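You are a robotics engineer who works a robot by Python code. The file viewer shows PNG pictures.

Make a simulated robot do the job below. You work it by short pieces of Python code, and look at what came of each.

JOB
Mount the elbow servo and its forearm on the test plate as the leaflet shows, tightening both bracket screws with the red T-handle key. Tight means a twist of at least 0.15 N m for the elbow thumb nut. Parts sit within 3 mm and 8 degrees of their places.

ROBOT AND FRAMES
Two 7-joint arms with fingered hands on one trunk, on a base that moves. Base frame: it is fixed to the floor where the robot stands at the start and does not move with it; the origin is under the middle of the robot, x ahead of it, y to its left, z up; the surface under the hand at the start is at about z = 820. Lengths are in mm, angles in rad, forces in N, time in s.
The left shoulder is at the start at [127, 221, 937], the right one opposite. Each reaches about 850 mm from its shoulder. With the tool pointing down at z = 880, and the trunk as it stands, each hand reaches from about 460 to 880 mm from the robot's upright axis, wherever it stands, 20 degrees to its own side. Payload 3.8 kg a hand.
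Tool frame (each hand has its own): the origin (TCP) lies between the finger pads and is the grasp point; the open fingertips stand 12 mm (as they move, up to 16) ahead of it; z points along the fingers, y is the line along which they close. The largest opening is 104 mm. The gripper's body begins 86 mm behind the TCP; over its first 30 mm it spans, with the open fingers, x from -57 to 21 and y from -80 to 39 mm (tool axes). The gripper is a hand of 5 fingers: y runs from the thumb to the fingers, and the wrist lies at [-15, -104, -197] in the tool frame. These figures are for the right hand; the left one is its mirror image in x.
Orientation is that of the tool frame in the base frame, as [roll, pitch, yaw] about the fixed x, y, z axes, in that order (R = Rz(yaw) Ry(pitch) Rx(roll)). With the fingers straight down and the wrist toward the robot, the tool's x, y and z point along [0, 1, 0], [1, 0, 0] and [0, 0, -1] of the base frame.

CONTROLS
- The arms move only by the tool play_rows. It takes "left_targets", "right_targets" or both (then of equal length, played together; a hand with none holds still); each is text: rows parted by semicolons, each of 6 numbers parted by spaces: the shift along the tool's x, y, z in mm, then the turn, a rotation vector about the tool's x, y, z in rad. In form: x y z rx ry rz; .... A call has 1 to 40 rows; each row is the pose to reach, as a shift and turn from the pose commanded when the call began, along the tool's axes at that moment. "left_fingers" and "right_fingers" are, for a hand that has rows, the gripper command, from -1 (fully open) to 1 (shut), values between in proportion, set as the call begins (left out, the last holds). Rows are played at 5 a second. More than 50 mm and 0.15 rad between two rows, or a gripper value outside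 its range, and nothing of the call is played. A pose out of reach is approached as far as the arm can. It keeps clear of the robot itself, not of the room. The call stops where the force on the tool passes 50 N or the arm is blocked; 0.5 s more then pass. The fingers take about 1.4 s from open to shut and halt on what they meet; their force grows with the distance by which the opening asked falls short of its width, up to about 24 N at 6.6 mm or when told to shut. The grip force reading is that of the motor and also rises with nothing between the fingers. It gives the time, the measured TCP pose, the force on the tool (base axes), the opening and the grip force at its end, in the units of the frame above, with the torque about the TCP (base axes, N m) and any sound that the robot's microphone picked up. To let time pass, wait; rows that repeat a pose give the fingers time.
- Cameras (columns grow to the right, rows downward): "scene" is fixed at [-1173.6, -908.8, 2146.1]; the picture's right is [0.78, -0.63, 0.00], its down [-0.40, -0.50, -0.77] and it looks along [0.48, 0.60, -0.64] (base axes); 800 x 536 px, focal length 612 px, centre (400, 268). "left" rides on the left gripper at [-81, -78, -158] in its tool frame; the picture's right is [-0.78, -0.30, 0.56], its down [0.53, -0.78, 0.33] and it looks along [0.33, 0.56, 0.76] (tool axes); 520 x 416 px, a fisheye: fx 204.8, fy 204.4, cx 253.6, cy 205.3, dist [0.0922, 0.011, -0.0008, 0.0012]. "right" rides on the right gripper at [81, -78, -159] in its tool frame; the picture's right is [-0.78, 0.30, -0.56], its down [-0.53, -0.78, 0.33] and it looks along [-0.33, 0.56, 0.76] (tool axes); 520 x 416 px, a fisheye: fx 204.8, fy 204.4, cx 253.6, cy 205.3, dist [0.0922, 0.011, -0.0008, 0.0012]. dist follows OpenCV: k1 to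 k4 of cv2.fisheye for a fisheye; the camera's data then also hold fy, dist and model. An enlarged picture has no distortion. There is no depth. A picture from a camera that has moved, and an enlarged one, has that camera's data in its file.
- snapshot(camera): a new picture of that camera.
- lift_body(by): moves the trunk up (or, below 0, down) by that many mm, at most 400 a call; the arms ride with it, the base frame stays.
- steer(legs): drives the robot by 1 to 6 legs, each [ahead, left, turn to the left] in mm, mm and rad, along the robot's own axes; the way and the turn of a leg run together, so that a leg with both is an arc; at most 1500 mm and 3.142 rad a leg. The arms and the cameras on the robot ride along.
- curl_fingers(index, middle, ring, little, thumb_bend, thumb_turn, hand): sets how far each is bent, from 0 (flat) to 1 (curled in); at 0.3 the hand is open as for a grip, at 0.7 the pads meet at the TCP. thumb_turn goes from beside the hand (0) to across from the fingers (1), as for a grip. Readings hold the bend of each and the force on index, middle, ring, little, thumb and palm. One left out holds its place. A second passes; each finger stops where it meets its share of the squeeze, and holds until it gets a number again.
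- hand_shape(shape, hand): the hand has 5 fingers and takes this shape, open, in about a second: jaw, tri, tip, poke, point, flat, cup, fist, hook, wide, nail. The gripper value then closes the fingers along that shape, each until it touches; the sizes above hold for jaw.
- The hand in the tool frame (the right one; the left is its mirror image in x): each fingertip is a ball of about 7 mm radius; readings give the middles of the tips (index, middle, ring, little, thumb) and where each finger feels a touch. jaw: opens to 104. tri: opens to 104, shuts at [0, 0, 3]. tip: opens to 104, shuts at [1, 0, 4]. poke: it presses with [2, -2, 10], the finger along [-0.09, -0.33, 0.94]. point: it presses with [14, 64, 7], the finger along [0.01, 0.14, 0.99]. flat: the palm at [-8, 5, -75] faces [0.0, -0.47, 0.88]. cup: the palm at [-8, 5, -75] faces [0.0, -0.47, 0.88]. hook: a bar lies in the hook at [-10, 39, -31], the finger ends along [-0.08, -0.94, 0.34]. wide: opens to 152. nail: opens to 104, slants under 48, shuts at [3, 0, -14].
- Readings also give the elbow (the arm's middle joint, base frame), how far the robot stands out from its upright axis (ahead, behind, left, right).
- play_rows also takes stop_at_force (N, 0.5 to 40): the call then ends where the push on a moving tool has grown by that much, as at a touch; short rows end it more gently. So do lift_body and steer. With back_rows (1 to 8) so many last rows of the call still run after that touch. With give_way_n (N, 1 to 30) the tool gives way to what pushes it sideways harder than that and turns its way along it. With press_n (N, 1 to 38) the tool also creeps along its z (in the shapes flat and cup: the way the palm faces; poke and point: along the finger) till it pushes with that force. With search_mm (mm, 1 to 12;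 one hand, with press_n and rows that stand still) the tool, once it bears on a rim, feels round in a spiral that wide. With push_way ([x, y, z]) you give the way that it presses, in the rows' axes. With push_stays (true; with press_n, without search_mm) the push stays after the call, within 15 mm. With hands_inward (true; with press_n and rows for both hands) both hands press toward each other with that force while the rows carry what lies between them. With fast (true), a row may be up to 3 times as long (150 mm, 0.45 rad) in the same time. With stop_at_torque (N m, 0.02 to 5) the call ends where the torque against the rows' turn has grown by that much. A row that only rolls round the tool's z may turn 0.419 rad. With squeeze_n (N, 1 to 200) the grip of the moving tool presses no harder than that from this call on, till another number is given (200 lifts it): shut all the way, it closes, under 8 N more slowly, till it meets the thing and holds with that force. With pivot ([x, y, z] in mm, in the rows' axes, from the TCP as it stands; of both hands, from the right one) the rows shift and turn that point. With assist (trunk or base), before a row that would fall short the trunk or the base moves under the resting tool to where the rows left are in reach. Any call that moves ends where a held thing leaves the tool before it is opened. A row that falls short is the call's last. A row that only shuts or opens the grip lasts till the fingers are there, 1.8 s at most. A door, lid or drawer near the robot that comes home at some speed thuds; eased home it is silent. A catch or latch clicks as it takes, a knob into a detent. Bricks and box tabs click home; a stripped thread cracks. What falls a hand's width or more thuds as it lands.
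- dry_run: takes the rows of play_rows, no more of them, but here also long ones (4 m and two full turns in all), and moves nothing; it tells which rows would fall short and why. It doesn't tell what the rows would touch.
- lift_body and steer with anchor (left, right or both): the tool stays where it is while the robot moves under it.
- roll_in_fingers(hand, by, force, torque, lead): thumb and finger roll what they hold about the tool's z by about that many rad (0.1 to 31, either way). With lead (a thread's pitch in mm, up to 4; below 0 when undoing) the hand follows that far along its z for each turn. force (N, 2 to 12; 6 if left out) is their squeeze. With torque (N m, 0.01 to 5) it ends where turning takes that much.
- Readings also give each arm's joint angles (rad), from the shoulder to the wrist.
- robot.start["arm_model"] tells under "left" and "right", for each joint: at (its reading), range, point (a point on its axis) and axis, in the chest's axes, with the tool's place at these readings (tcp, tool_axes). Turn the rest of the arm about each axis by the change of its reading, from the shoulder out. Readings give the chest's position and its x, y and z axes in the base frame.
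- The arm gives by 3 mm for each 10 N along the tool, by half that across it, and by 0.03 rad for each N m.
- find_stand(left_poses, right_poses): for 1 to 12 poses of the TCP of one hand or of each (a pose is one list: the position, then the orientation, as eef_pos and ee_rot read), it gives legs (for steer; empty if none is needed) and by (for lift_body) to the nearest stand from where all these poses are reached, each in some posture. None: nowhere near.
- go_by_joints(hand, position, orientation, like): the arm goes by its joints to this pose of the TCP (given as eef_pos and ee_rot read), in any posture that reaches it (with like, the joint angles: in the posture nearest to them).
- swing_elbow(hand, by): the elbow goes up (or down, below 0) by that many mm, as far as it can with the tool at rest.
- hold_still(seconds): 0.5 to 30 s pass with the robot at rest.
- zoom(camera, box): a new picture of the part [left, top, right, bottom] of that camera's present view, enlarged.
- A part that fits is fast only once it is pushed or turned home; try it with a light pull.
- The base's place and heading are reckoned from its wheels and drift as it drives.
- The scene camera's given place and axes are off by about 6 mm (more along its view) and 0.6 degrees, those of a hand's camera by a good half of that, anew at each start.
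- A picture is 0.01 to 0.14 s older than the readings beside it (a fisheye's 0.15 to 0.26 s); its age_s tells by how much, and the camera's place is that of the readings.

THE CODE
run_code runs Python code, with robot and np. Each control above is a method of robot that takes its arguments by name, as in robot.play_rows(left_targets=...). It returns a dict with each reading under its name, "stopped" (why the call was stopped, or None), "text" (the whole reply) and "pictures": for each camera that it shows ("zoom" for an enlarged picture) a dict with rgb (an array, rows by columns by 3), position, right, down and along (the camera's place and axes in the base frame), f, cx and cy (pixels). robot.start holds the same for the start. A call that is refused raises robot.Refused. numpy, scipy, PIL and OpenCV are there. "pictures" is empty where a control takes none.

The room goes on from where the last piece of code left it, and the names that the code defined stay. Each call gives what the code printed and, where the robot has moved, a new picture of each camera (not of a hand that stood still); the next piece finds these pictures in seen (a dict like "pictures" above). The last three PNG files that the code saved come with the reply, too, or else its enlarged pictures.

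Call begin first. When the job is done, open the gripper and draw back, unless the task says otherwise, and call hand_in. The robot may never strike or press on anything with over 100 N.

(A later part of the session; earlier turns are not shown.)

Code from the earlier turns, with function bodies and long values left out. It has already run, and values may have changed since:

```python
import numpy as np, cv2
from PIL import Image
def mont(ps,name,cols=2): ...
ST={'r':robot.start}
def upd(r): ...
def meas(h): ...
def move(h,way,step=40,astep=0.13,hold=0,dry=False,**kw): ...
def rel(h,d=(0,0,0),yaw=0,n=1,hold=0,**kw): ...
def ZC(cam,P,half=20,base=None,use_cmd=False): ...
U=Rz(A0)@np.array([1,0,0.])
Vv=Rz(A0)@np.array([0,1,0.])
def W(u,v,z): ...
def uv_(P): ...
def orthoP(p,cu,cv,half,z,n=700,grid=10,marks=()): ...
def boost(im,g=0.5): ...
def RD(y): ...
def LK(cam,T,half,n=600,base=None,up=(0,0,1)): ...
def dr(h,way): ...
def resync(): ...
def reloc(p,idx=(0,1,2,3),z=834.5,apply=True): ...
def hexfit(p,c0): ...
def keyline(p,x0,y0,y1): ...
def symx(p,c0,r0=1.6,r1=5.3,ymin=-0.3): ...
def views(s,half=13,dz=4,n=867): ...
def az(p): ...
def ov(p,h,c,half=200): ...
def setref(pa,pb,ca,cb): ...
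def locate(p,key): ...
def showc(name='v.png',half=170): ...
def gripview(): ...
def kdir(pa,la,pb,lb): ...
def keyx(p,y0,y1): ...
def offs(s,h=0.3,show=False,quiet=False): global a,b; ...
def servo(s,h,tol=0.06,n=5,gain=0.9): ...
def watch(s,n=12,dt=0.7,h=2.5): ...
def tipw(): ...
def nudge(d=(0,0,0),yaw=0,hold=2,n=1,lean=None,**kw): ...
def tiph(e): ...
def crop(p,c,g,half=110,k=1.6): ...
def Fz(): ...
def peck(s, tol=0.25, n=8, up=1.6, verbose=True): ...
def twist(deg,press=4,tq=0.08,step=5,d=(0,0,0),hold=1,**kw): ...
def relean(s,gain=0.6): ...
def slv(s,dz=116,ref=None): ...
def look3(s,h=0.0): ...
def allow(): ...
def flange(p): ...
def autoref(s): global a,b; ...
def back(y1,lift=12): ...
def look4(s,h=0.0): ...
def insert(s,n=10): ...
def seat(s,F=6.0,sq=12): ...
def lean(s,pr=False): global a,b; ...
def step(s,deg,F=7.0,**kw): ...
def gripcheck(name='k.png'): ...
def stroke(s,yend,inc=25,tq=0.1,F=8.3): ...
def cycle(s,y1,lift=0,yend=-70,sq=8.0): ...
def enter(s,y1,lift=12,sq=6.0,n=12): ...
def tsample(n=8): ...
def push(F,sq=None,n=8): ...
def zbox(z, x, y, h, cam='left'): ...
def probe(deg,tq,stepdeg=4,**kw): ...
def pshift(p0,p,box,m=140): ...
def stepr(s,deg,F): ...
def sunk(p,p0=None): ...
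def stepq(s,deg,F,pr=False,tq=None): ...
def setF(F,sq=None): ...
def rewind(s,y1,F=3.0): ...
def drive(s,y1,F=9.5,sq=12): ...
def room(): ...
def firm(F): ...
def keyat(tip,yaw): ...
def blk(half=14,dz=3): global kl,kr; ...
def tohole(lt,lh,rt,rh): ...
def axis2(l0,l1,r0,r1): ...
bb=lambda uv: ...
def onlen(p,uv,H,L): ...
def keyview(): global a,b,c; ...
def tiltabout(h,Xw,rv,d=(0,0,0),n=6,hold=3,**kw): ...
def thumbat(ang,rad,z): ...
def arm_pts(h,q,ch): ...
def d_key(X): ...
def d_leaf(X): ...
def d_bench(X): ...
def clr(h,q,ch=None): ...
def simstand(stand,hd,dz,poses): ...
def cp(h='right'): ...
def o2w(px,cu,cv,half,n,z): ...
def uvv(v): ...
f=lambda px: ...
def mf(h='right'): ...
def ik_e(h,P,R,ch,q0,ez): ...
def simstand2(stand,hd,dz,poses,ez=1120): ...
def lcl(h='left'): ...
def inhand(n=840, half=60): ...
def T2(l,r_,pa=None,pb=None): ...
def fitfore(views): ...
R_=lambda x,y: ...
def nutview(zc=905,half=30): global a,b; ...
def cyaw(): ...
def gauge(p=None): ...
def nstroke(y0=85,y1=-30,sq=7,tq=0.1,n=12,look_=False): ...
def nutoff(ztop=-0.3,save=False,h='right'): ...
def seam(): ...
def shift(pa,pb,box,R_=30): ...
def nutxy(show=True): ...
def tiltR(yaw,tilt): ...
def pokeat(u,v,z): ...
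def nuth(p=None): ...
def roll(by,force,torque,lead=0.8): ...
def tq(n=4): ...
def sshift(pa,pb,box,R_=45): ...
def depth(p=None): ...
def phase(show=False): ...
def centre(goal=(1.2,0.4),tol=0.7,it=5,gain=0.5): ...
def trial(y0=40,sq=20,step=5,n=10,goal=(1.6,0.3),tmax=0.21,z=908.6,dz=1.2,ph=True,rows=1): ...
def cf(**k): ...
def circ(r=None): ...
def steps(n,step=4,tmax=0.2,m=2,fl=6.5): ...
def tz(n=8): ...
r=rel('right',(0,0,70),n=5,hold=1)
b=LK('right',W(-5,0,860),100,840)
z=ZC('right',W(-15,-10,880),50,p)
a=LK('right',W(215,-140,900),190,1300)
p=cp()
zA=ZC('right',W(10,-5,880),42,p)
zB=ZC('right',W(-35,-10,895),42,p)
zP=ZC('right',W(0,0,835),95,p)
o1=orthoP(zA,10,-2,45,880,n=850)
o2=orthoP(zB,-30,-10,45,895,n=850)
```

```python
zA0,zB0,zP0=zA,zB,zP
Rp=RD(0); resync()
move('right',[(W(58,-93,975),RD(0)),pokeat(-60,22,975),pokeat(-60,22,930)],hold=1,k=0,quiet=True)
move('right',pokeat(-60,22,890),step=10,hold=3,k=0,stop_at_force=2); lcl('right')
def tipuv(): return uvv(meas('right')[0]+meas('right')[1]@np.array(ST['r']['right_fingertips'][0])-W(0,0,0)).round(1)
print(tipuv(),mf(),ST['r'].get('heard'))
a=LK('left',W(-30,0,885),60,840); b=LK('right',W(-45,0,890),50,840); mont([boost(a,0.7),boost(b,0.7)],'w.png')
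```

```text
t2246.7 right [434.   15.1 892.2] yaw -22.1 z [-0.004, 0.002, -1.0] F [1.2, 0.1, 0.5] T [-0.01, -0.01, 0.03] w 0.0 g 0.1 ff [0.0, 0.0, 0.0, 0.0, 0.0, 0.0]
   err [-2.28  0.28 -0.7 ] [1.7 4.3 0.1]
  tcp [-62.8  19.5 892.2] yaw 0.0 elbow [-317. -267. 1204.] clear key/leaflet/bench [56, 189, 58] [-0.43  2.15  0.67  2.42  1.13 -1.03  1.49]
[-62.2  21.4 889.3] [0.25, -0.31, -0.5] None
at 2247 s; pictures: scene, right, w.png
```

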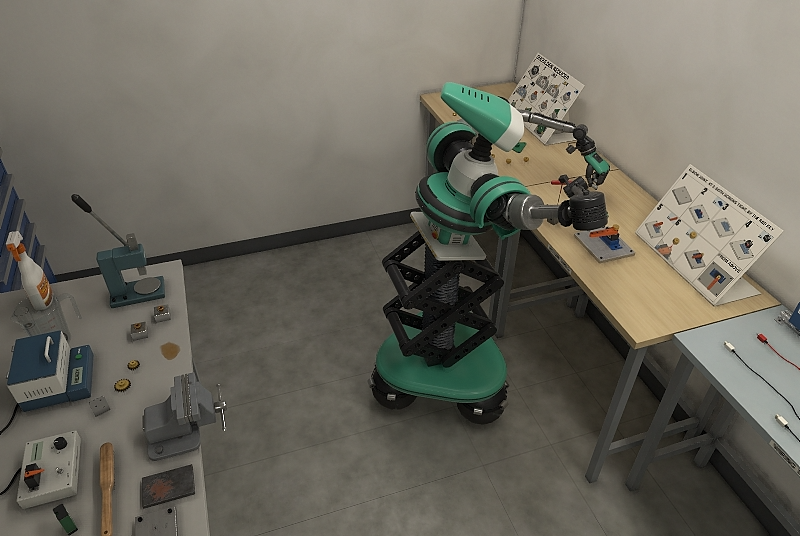

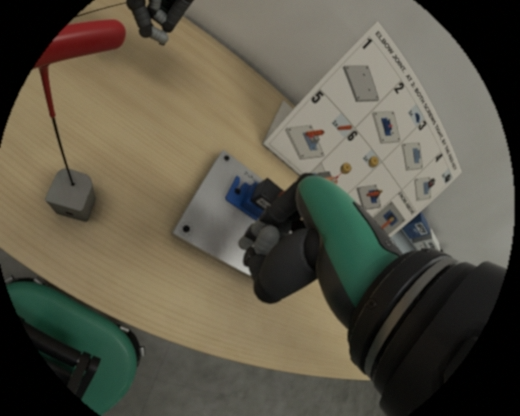

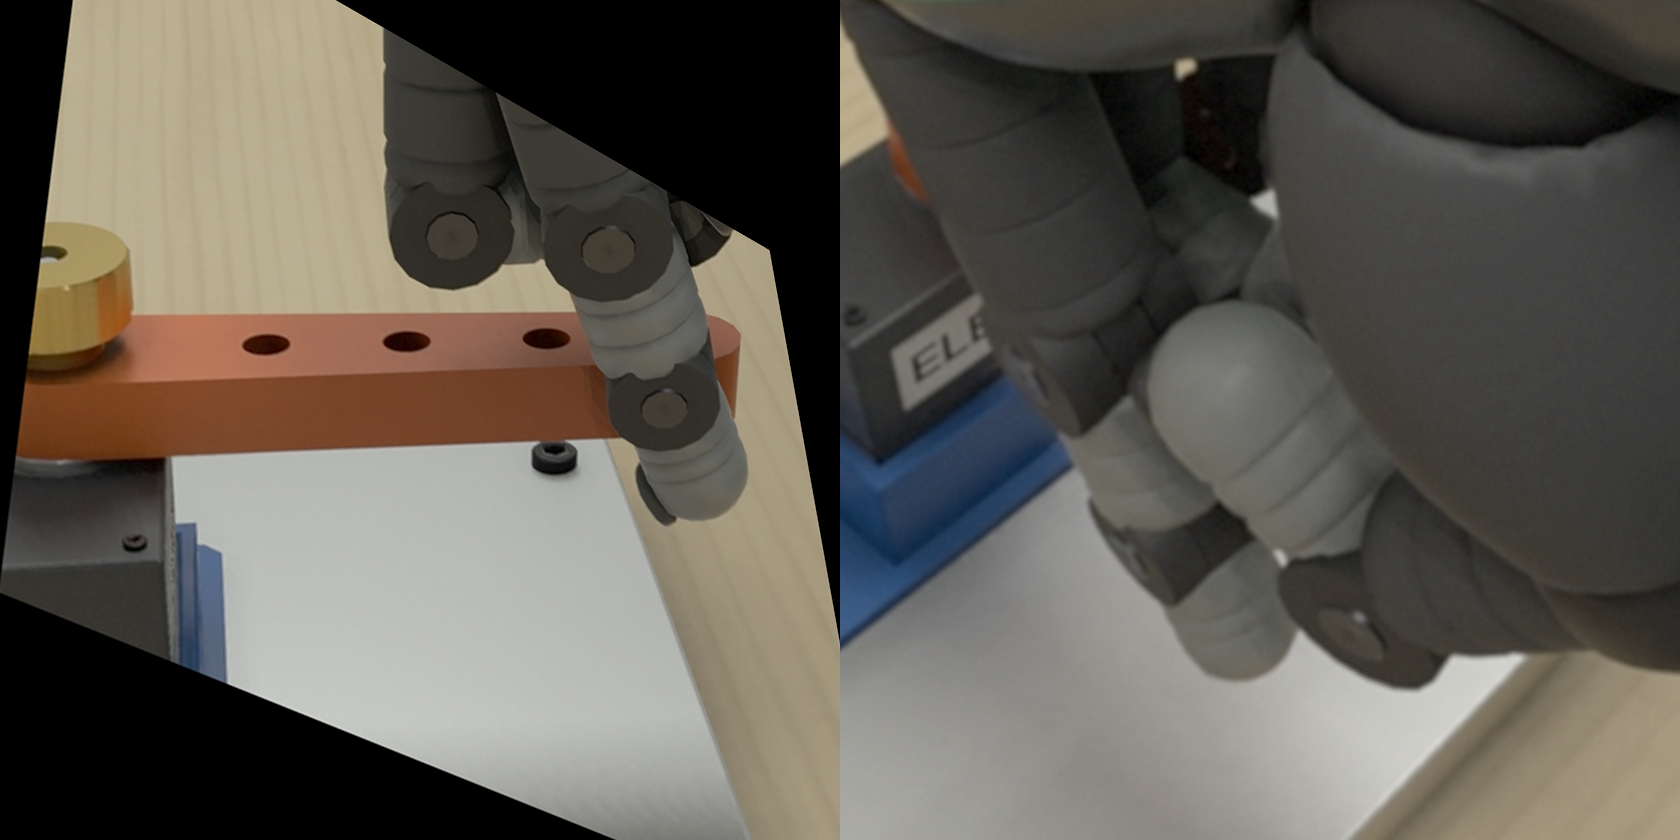

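```python
def fview(): return LK('left',W(-12,-8,890),48,960)
F0=fview(); Image.fromarray(boost(F0['rgb'],0.7)).save('u.png')
r=rel('right',3*U-8*Vv,n=4,hold=3,stop_at_force=1.2,quiet=True); print(tipuv(),mf(),r['right_finger forces'],r.get('heard'))
for i in range(9):
    if r['right_finger forces'][0]>0.3: break
    r=rel('right',-1.0*Vv,hold=3,quiet=True); print(tipuv(),uvv(np.array(mf())).round(1),r['right_finger forces'][0],r.get('heard'))
F1=fview(); Image.fromarray(boost(F1['rgb'],0.7)).save('w.png')
```

```text
[-57.2  15.8 890.4] [-0.29, 0.04, -0.2] [0.1, 0.0, 0.0, 0.1, 0.0, 0.1] None
[-58.4  13.3 891.1] [-0.3  0.4  0.1] 0.0 None
[-57.1  13.  889.3] [-0.3  0.2 -0.1] 0.1 None
[-57.9  12.4 889.7] [-0.1  0.2  0. ] 0.0 None
[-58.2   9.6 890.6] [-0.2  0.1  0.2] 0.0 None
[-58.3   9.5 889.5] [ 0.1 -0.1  0. ] 0.0 None
[-58.8   7.5 890. ] [-0.  -0.2 -0.2] 0.0 None
[-58.5   7.7 890.5] [-0.2 -0.  -0.1] 0.0 None
[-59.1   8.  890.1] [-0.1 -0.  -0. ] 0.1 None
[-59.9   6.4 889.7] [ 0.1  0.9 -0.5] 0.7 None
at 2256 s; pictures: scene, right, u.png, w.png
```

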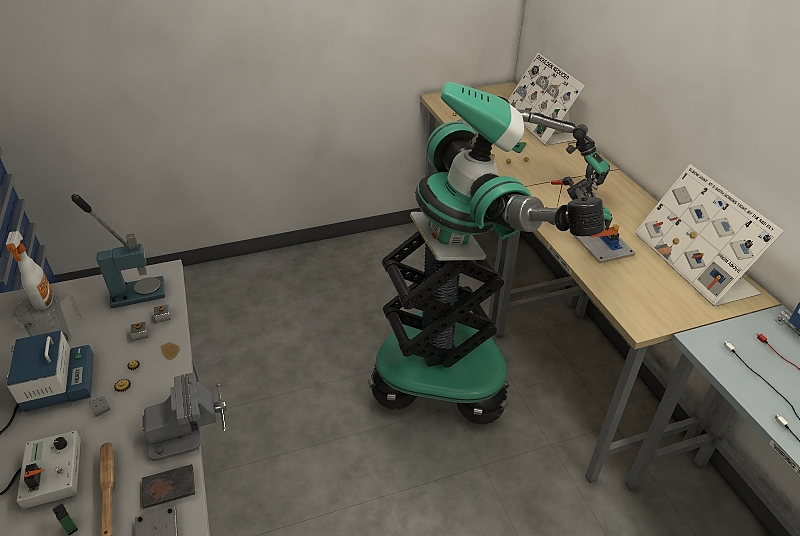

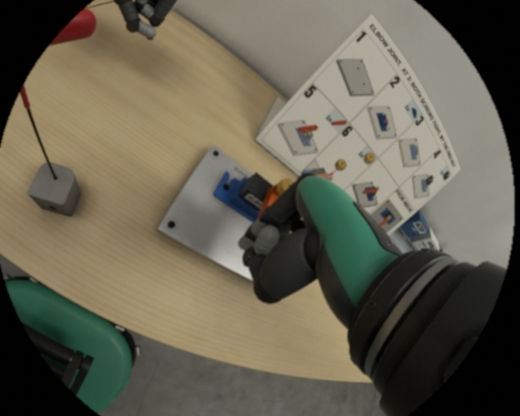

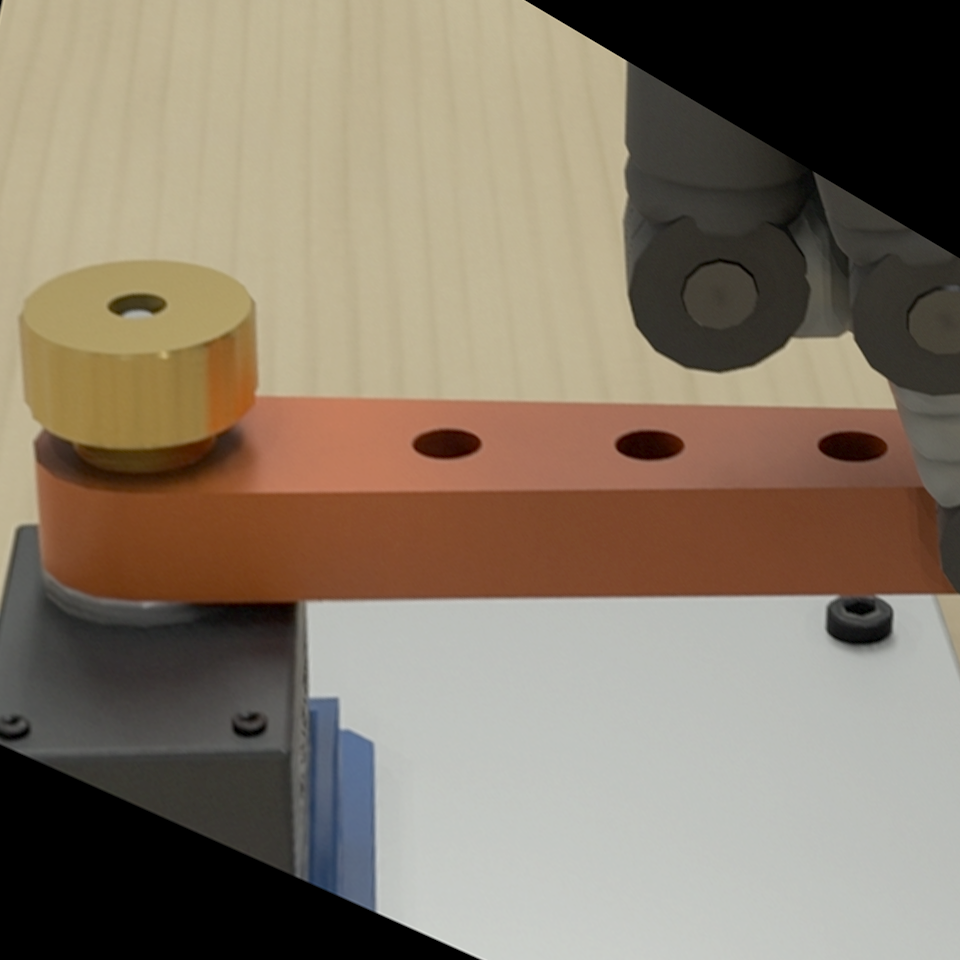

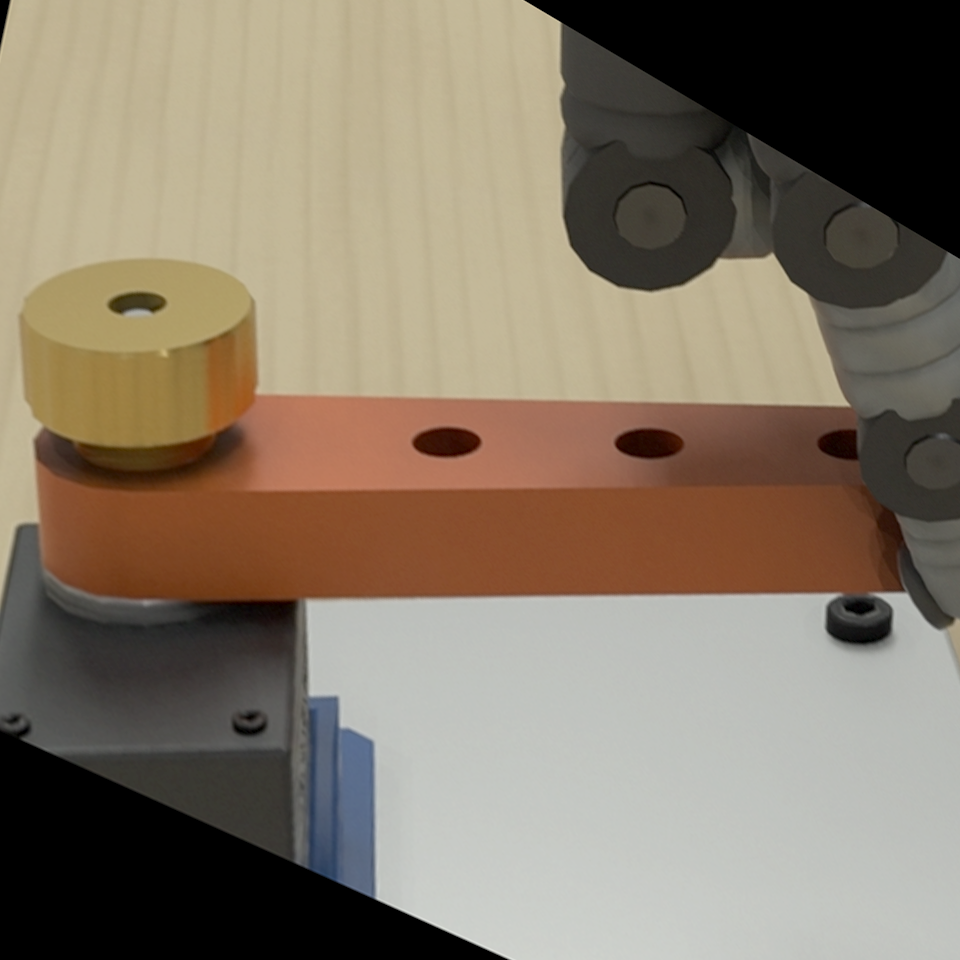

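```python
def ftrack():
    F1=fview(); o=[shift(F0,F1,b_,30) for b_ in ((605,420,695,470),(100,285,175,325),(225,705,275,740),(315,690,385,760),(820,597,895,650))]
    print('     hole2',o[0],'nut',o[1],'servo',o[2],'bracket',o[3],'plate',o[4]); return o,F1
for i in range(10):
    r=rel('right',-0.8*Vv,hold=3,quiet=True); print(tipuv(),uvv(np.array(mf())).round(1),r['right_finger forces'][0],r.get('heard'))
    o,F1=ftrack()
    if r['right_finger forces'][0]>2.7 or o[0][1]-o[1][1]<=-11: break
Image.fromarray(boost(F1['rgb'],0.7)).save('w.png')
```

```text
[-60.1   5.8 889.5] [ 0.1  1.2 -0. ] 1.6 None
     hole2 (np.int64(2), np.int64(-2), 0.97) nut (np.int64(2), np.int64(-2), 0.99) servo (np.int64(2), np.int64(-2), 0.99) bracket (np.int64(2), np.int64(-1), 1.0) plate (np.int64(2), np.int64(-1), 1.0)
[-58.7   4.9 889.8] [-0.2  2.   0.4] 2.4 None
     hole2 (np.int64(-1), np.int64(-2), 0.98) nut (np.int64(0), np.int64(-1), 1.0) servo (np.int64(1), np.int64(-2), 0.99) bracket (np.int64(0), np.int64(-1), 1.0) plate (np.int64(0), np.int64(0), 1.0)
[-58.2   4.6 888.1] [-0.4  4.6  0.4] 4.2 None
     hole2 (np.int64(-1), np.int64(-4), 0.98) nut (np.int64(0), np.int64(-2), 1.0) servo (np.int64(1), np.int64(-3), 0.99) bracket (np.int64(-1), np.int64(-2), 0.99) plate (np.int64(0), np.int64(-1), 0.98)
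at 2259 s; pictures: scene, w.png
```

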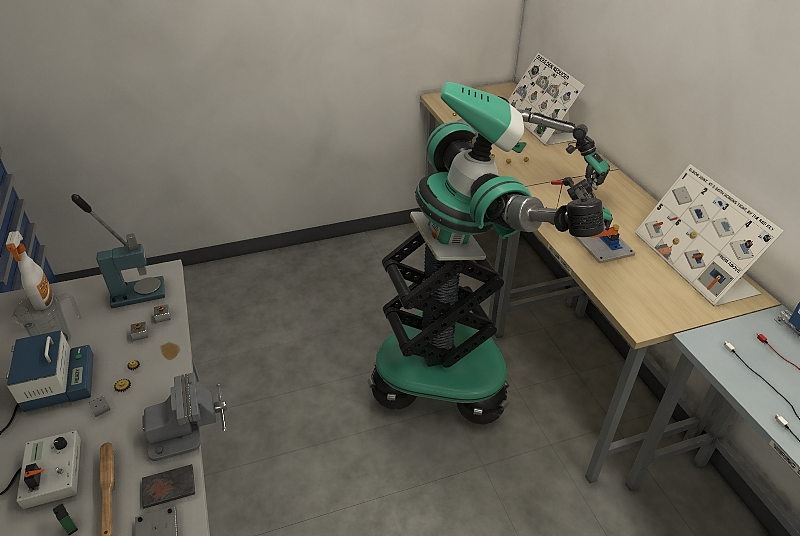

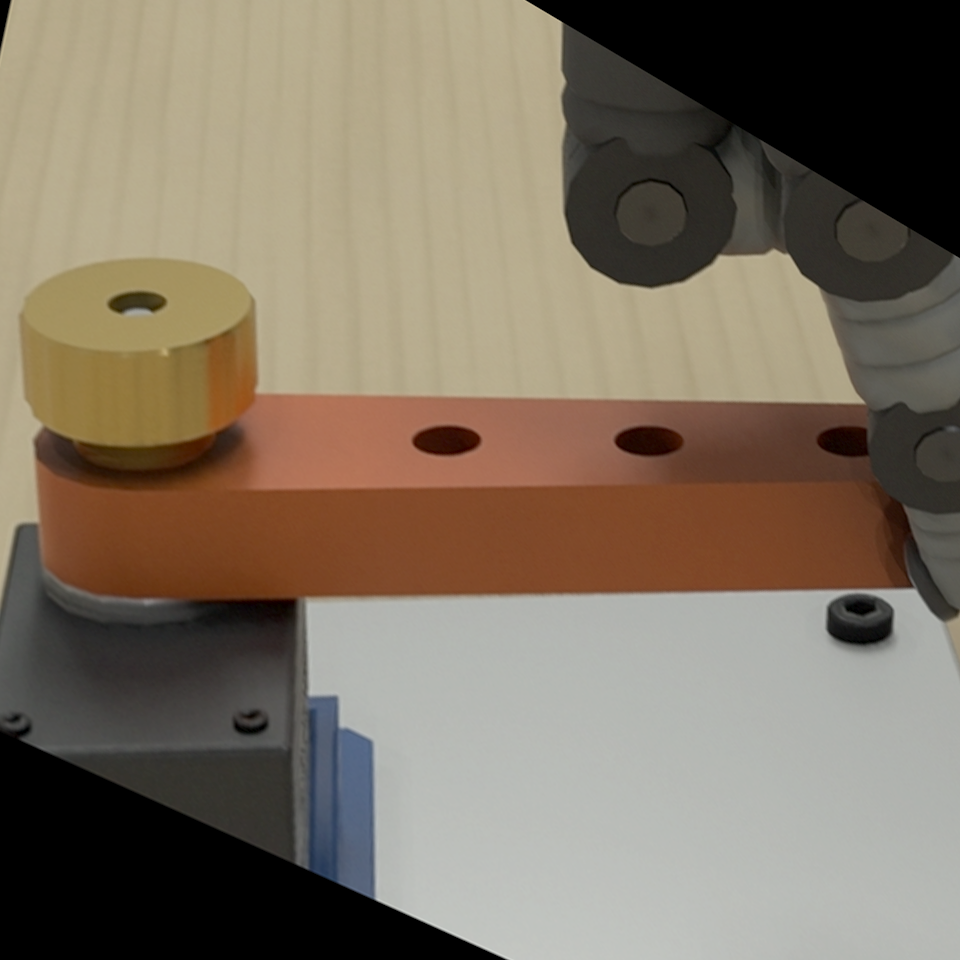

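```python
r=rel('right',11*Vv,n=6,hold=2,quiet=True); print(tipuv(),mf(),r['right_finger forces'],r.get('heard')); o,F1=ftrack()
r=rel('right',(0,0,75),n=6,hold=1,quiet=True); print(r.get('heard'))
move('right',[(W(58,-93,975),RD(0)),(W(58,-93,940),RD(0))],hold=3,k=0); lcl('right'); print(ST['r'].get('heard'))
p=cp(); zA=ZC('right',W(10,-5,880),42,p); zB=ZC('right',W(-35,-10,895),42,p)
o1=orthoP(zA,10,-2,45,880,n=850); o2=orthoP(zB,-30,-10,45,895,n=850); mont([boost(o1,0.7),boost(o2,0.7)],'u.png')
```

```text
[-58.   14.9 889.5] [-0.11, -0.07, 0.1] [0.1, 0.0, 0.0, 0.0, 0.1, 0.0] None
     hole2 (np.int64(0), np.int64(-3), 0.99) nut (np.int64(0), np.int64(-2), 0.99) servo (np.int64(1), np.int64(-2), 0.99) bracket (np.int64(-1), np.int64(-2), 0.99) plate (np.int64(0), np.int64(-1), 1.0)
None
t2264.2 right [ 502.1 -132.2  939.3] yaw -22.1 z [-0.005, 0.002, -1.0] F [-0.8, -0.3, 0.3] T [0.01, 0.02, 0.0] w 0.0 g 0.0 ff [0.0, 0.0, 0.0, 0.0, 0.0, 0.0]
   err [-1.48  2.4  -0.7 ] [2.1 5.2 0.1]
  tcp [ 55.7 -91.3 939.3] yaw 0.0 elbow [-326. -278. 1188.] clear key/leaflet/bench [172, 111, 106] [-0.45  2.08  0.67  1.93  1.45 -0.9   0.85]
None
at 2264 s; pictures: scene, right, u.png
```

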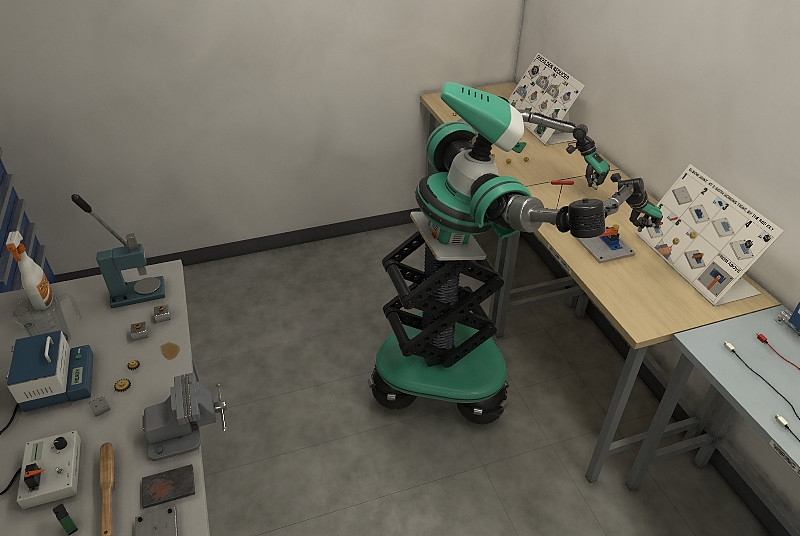

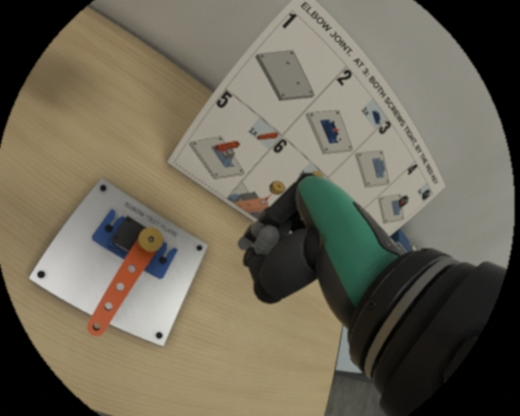

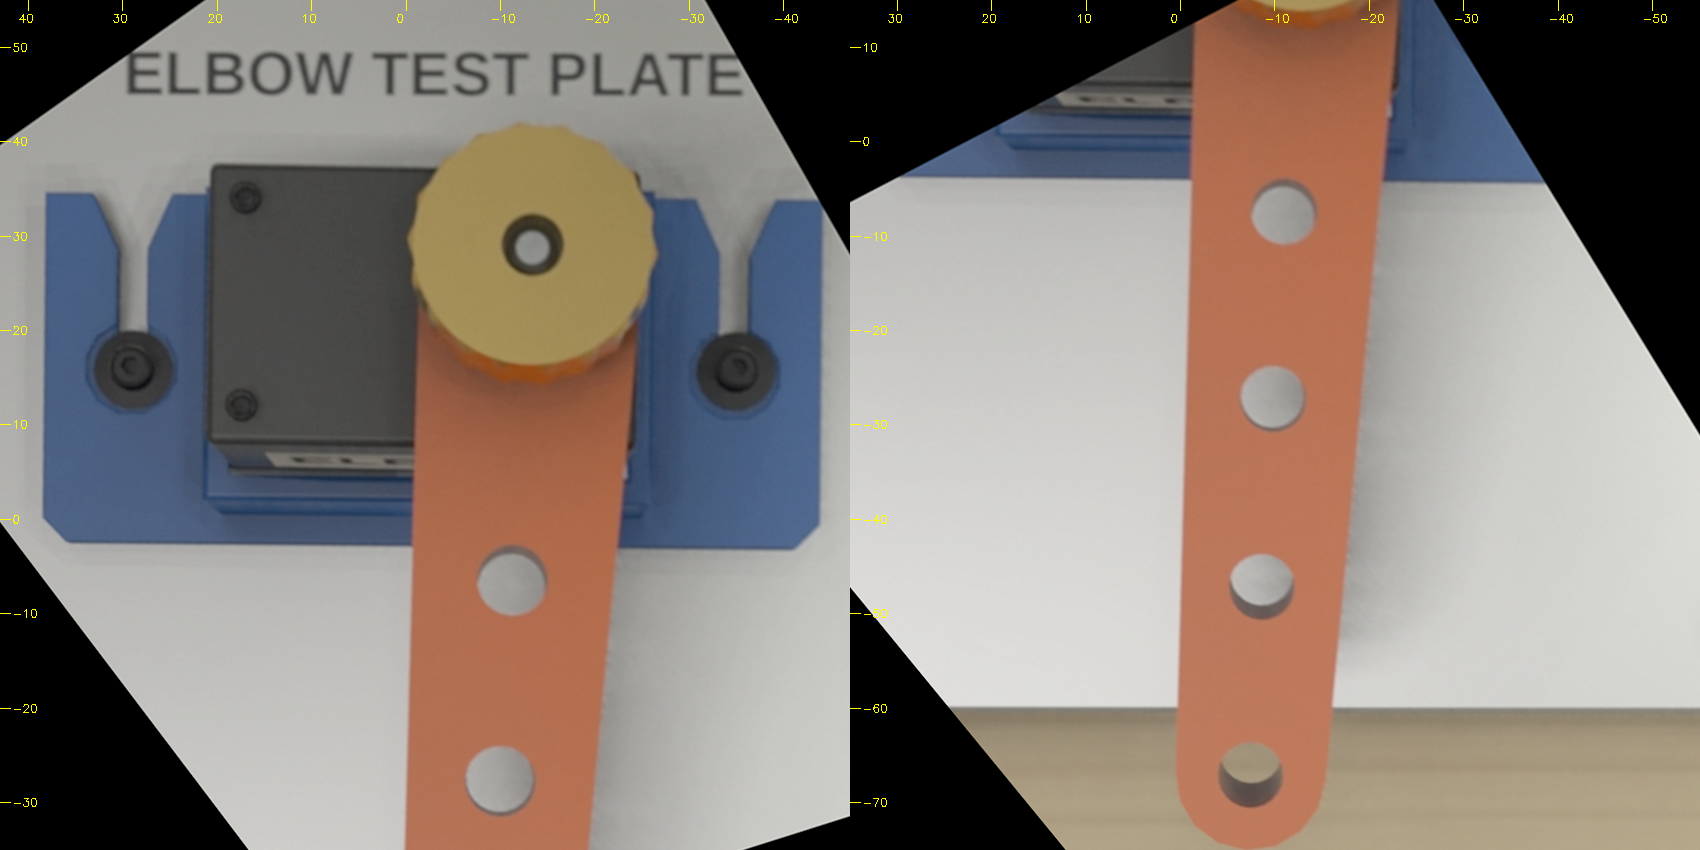

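```python
resync()
move('right',[(W(40,-110,1020),RD(5)),(W(-60,-200,1070),RD(20))],hold=1,k=0); lcl('right')
way=[(W(109,263,1000),RD(-60)),(W(80,300,1080),RD(-55))]
print(dr('left',way))
```

```text
t2266.3 right [ 352.2 -190.4 1070.2] yaw -2.0 z [0.007, 0.002, -1.0] F [0.5, -0.2, 0.4] T [0.02, 0.0, -0.01] w 0.0 g 0.0 ff [0.0, 0.0, 0.1, 0.0, 0.0, 0.0]
   err [-1.79 -1.08  0.2 ] [ 1.8 -6.7  2. ]
  tcp [ -61.2 -201.7 1070.2] yaw 20.1 elbow [-418. -323. 1084.] clear key/leaflet/bench [323, 277, 237] [ 0.02  1.53  0.8   1.91  1.74 -1.49  0.02]
every row is in reach
at 2266 s; pictures: scene, right
```

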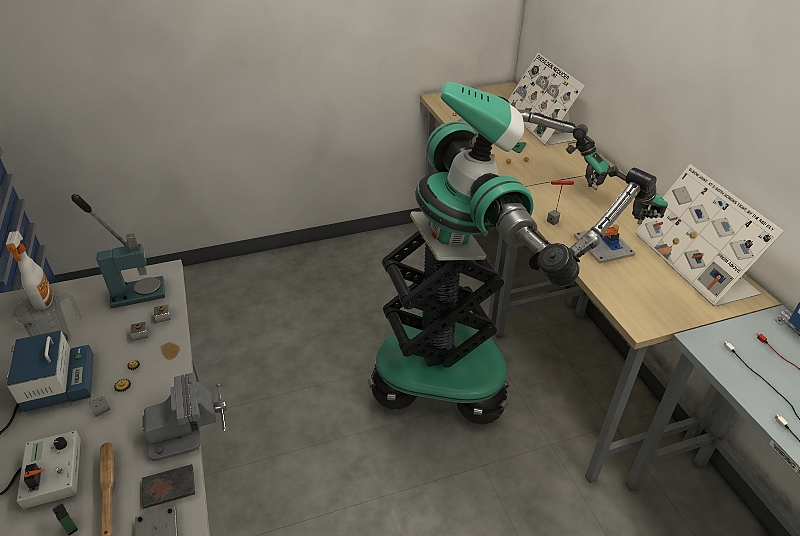

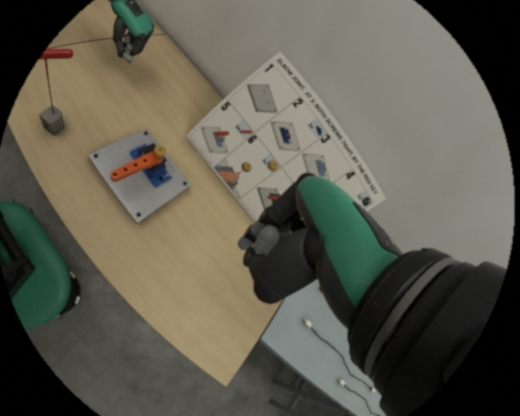

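```python
move('left',way[:1],hold=1,k=0); lcl('left')
move('left',way[1:],hold=1,k=0); lcl('left')
for h in ('left','right'):
    r=upd(robot.hand_shape(shape='jaw',hand=h)); resync(); r=rel(h,hold=6,fingers=-1,quiet=True); print(h,r[h+'_grip_width'],r.get('heard'))
r=upd(robot.hold_still(seconds=4)); print(r.get('heard'),mf('left'),mf('right'))
a=LK('left',W(-30,90,900),190,850); b=LK('left',W(215,-190,920),190,850); mont([boost(a,0.7),boost(b,0.7)],'w.png')
```

```text
t2267.4 left [684.2 173.4 999.5] yaw -82.0 z [-0.0, 0.001, -1.0] F [0.0, -0.6, 0.1] T [-0.02, -0.01, -0.01] w 0.0 g 0.0 ff [0.0, 0.0, 0.1, 0.0, 0.0, 0.0]
   err [-0.63 -2.62 -0.5 ] [0.6 0.1 2.3]
  tcp [109.4 260.3 999.5] yaw -59.9 elbow [-194.  555. 1151.] clear key/leaflet/bench [118, 225, 166] [ 2.09  0.61 -1.69  1.33  2.01 -1.07 -0.36]
t2268.7 left [ 673.2  220.6 1079.7] yaw -77.3 z [-0.002, -0.002, -1.0] F [0.0, -0.1, -0.7] T [0.01, 0.0, 0.0] w 0.0 g 0.1 ff [0.0, 0.0, 0.0, 0.0, 0.0, 0.1]
   err [ 1.31 -0.61 -0.3 ] [-2.   1.6 -3. ]
  tcp [  81.4  299.9 1079.7] yaw -55.2 elbow [-223.  582. 1187.] clear key/leaflet/bench [160, 296, 246] [ 2.28  0.71 -1.71  1.41  2.06 -1.18 -0.26]
left 103.2 None
right 98.3 None
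None [0.17, 0.13, 0.05] [-0.02, 0.11, 0.1]
at 2278 s; pictures: scene, right, left, w.png
```

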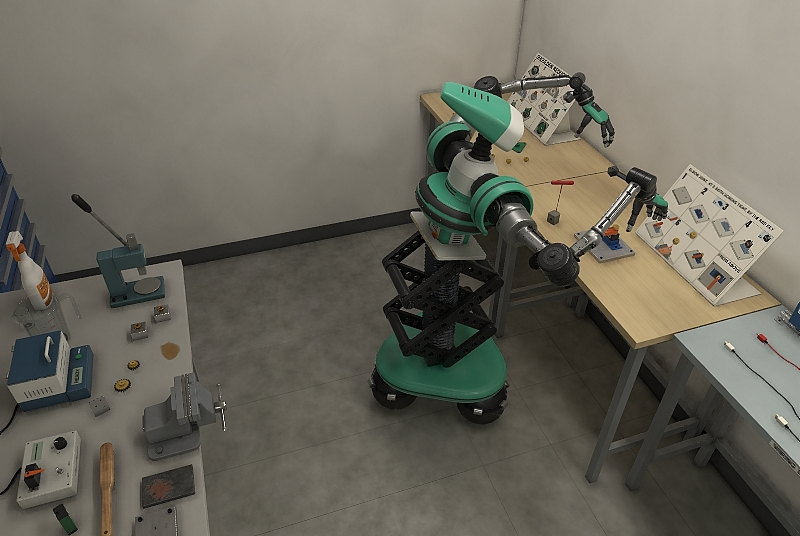

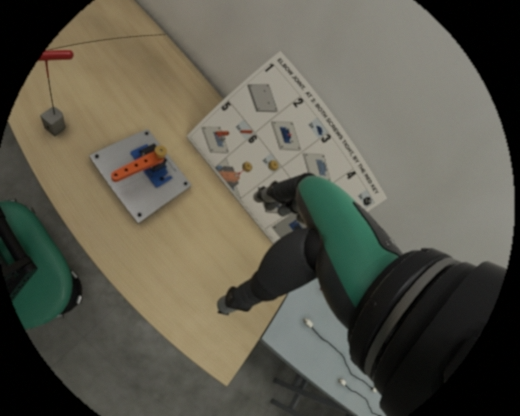

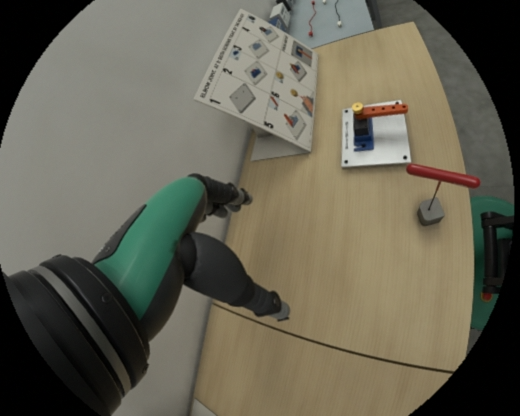

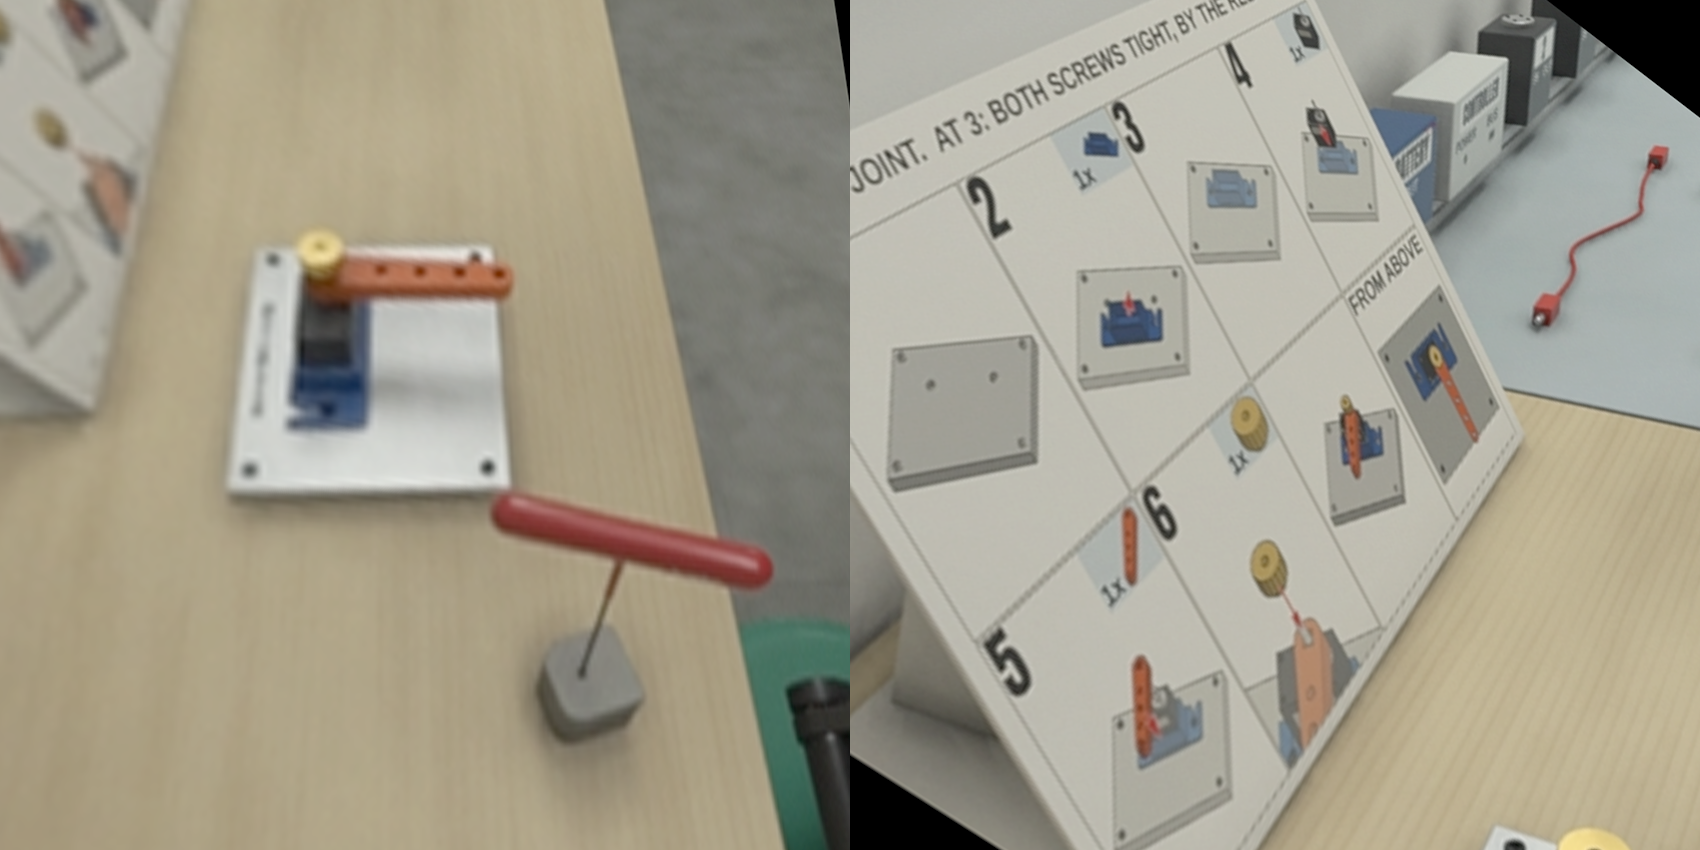

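```python
s0=robot.start['pictures']['scene']['rgb']; s1=robot.snapshot(camera='scene')['pictures']['scene']['rgb']
c=lambda s:cv2.resize(s[40:340,400:800],None,fx=2.2,fy=2.2,interpolation=cv2.INTER_CUBIC)
d=np.clip(np.abs(cv2.GaussianBlur(s0.astype(np.float32),(0,0),1)-cv2.GaussianBlur(s1.astype(np.float32),(0,0),1))*3,0,255).astype(np.uint8)
mont([c(s0),c(s1),d,s0],'w.png')
```

```text
at 2278 s; pictures: w.png
```

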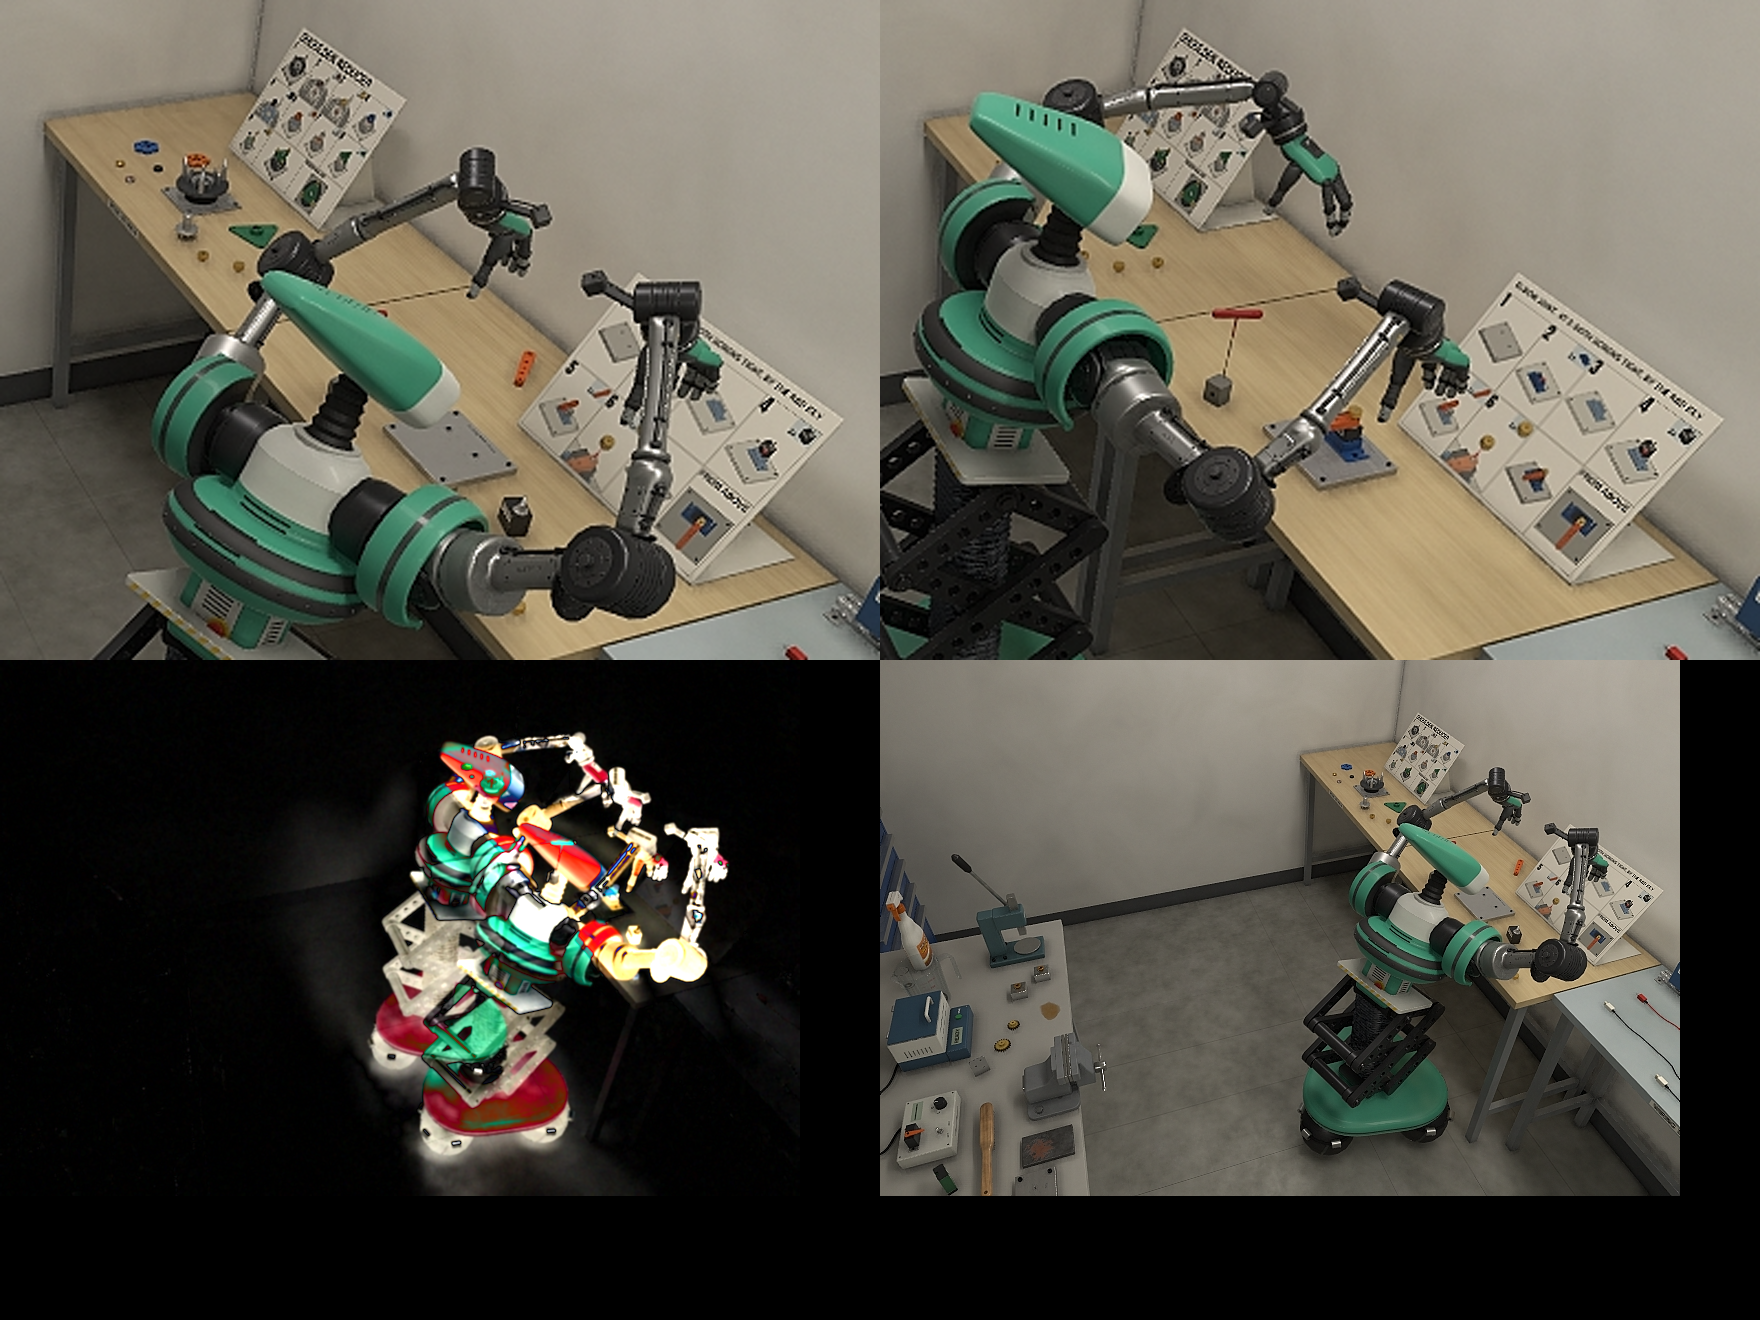

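Request:
hand_in()

```text
Handed in.
```

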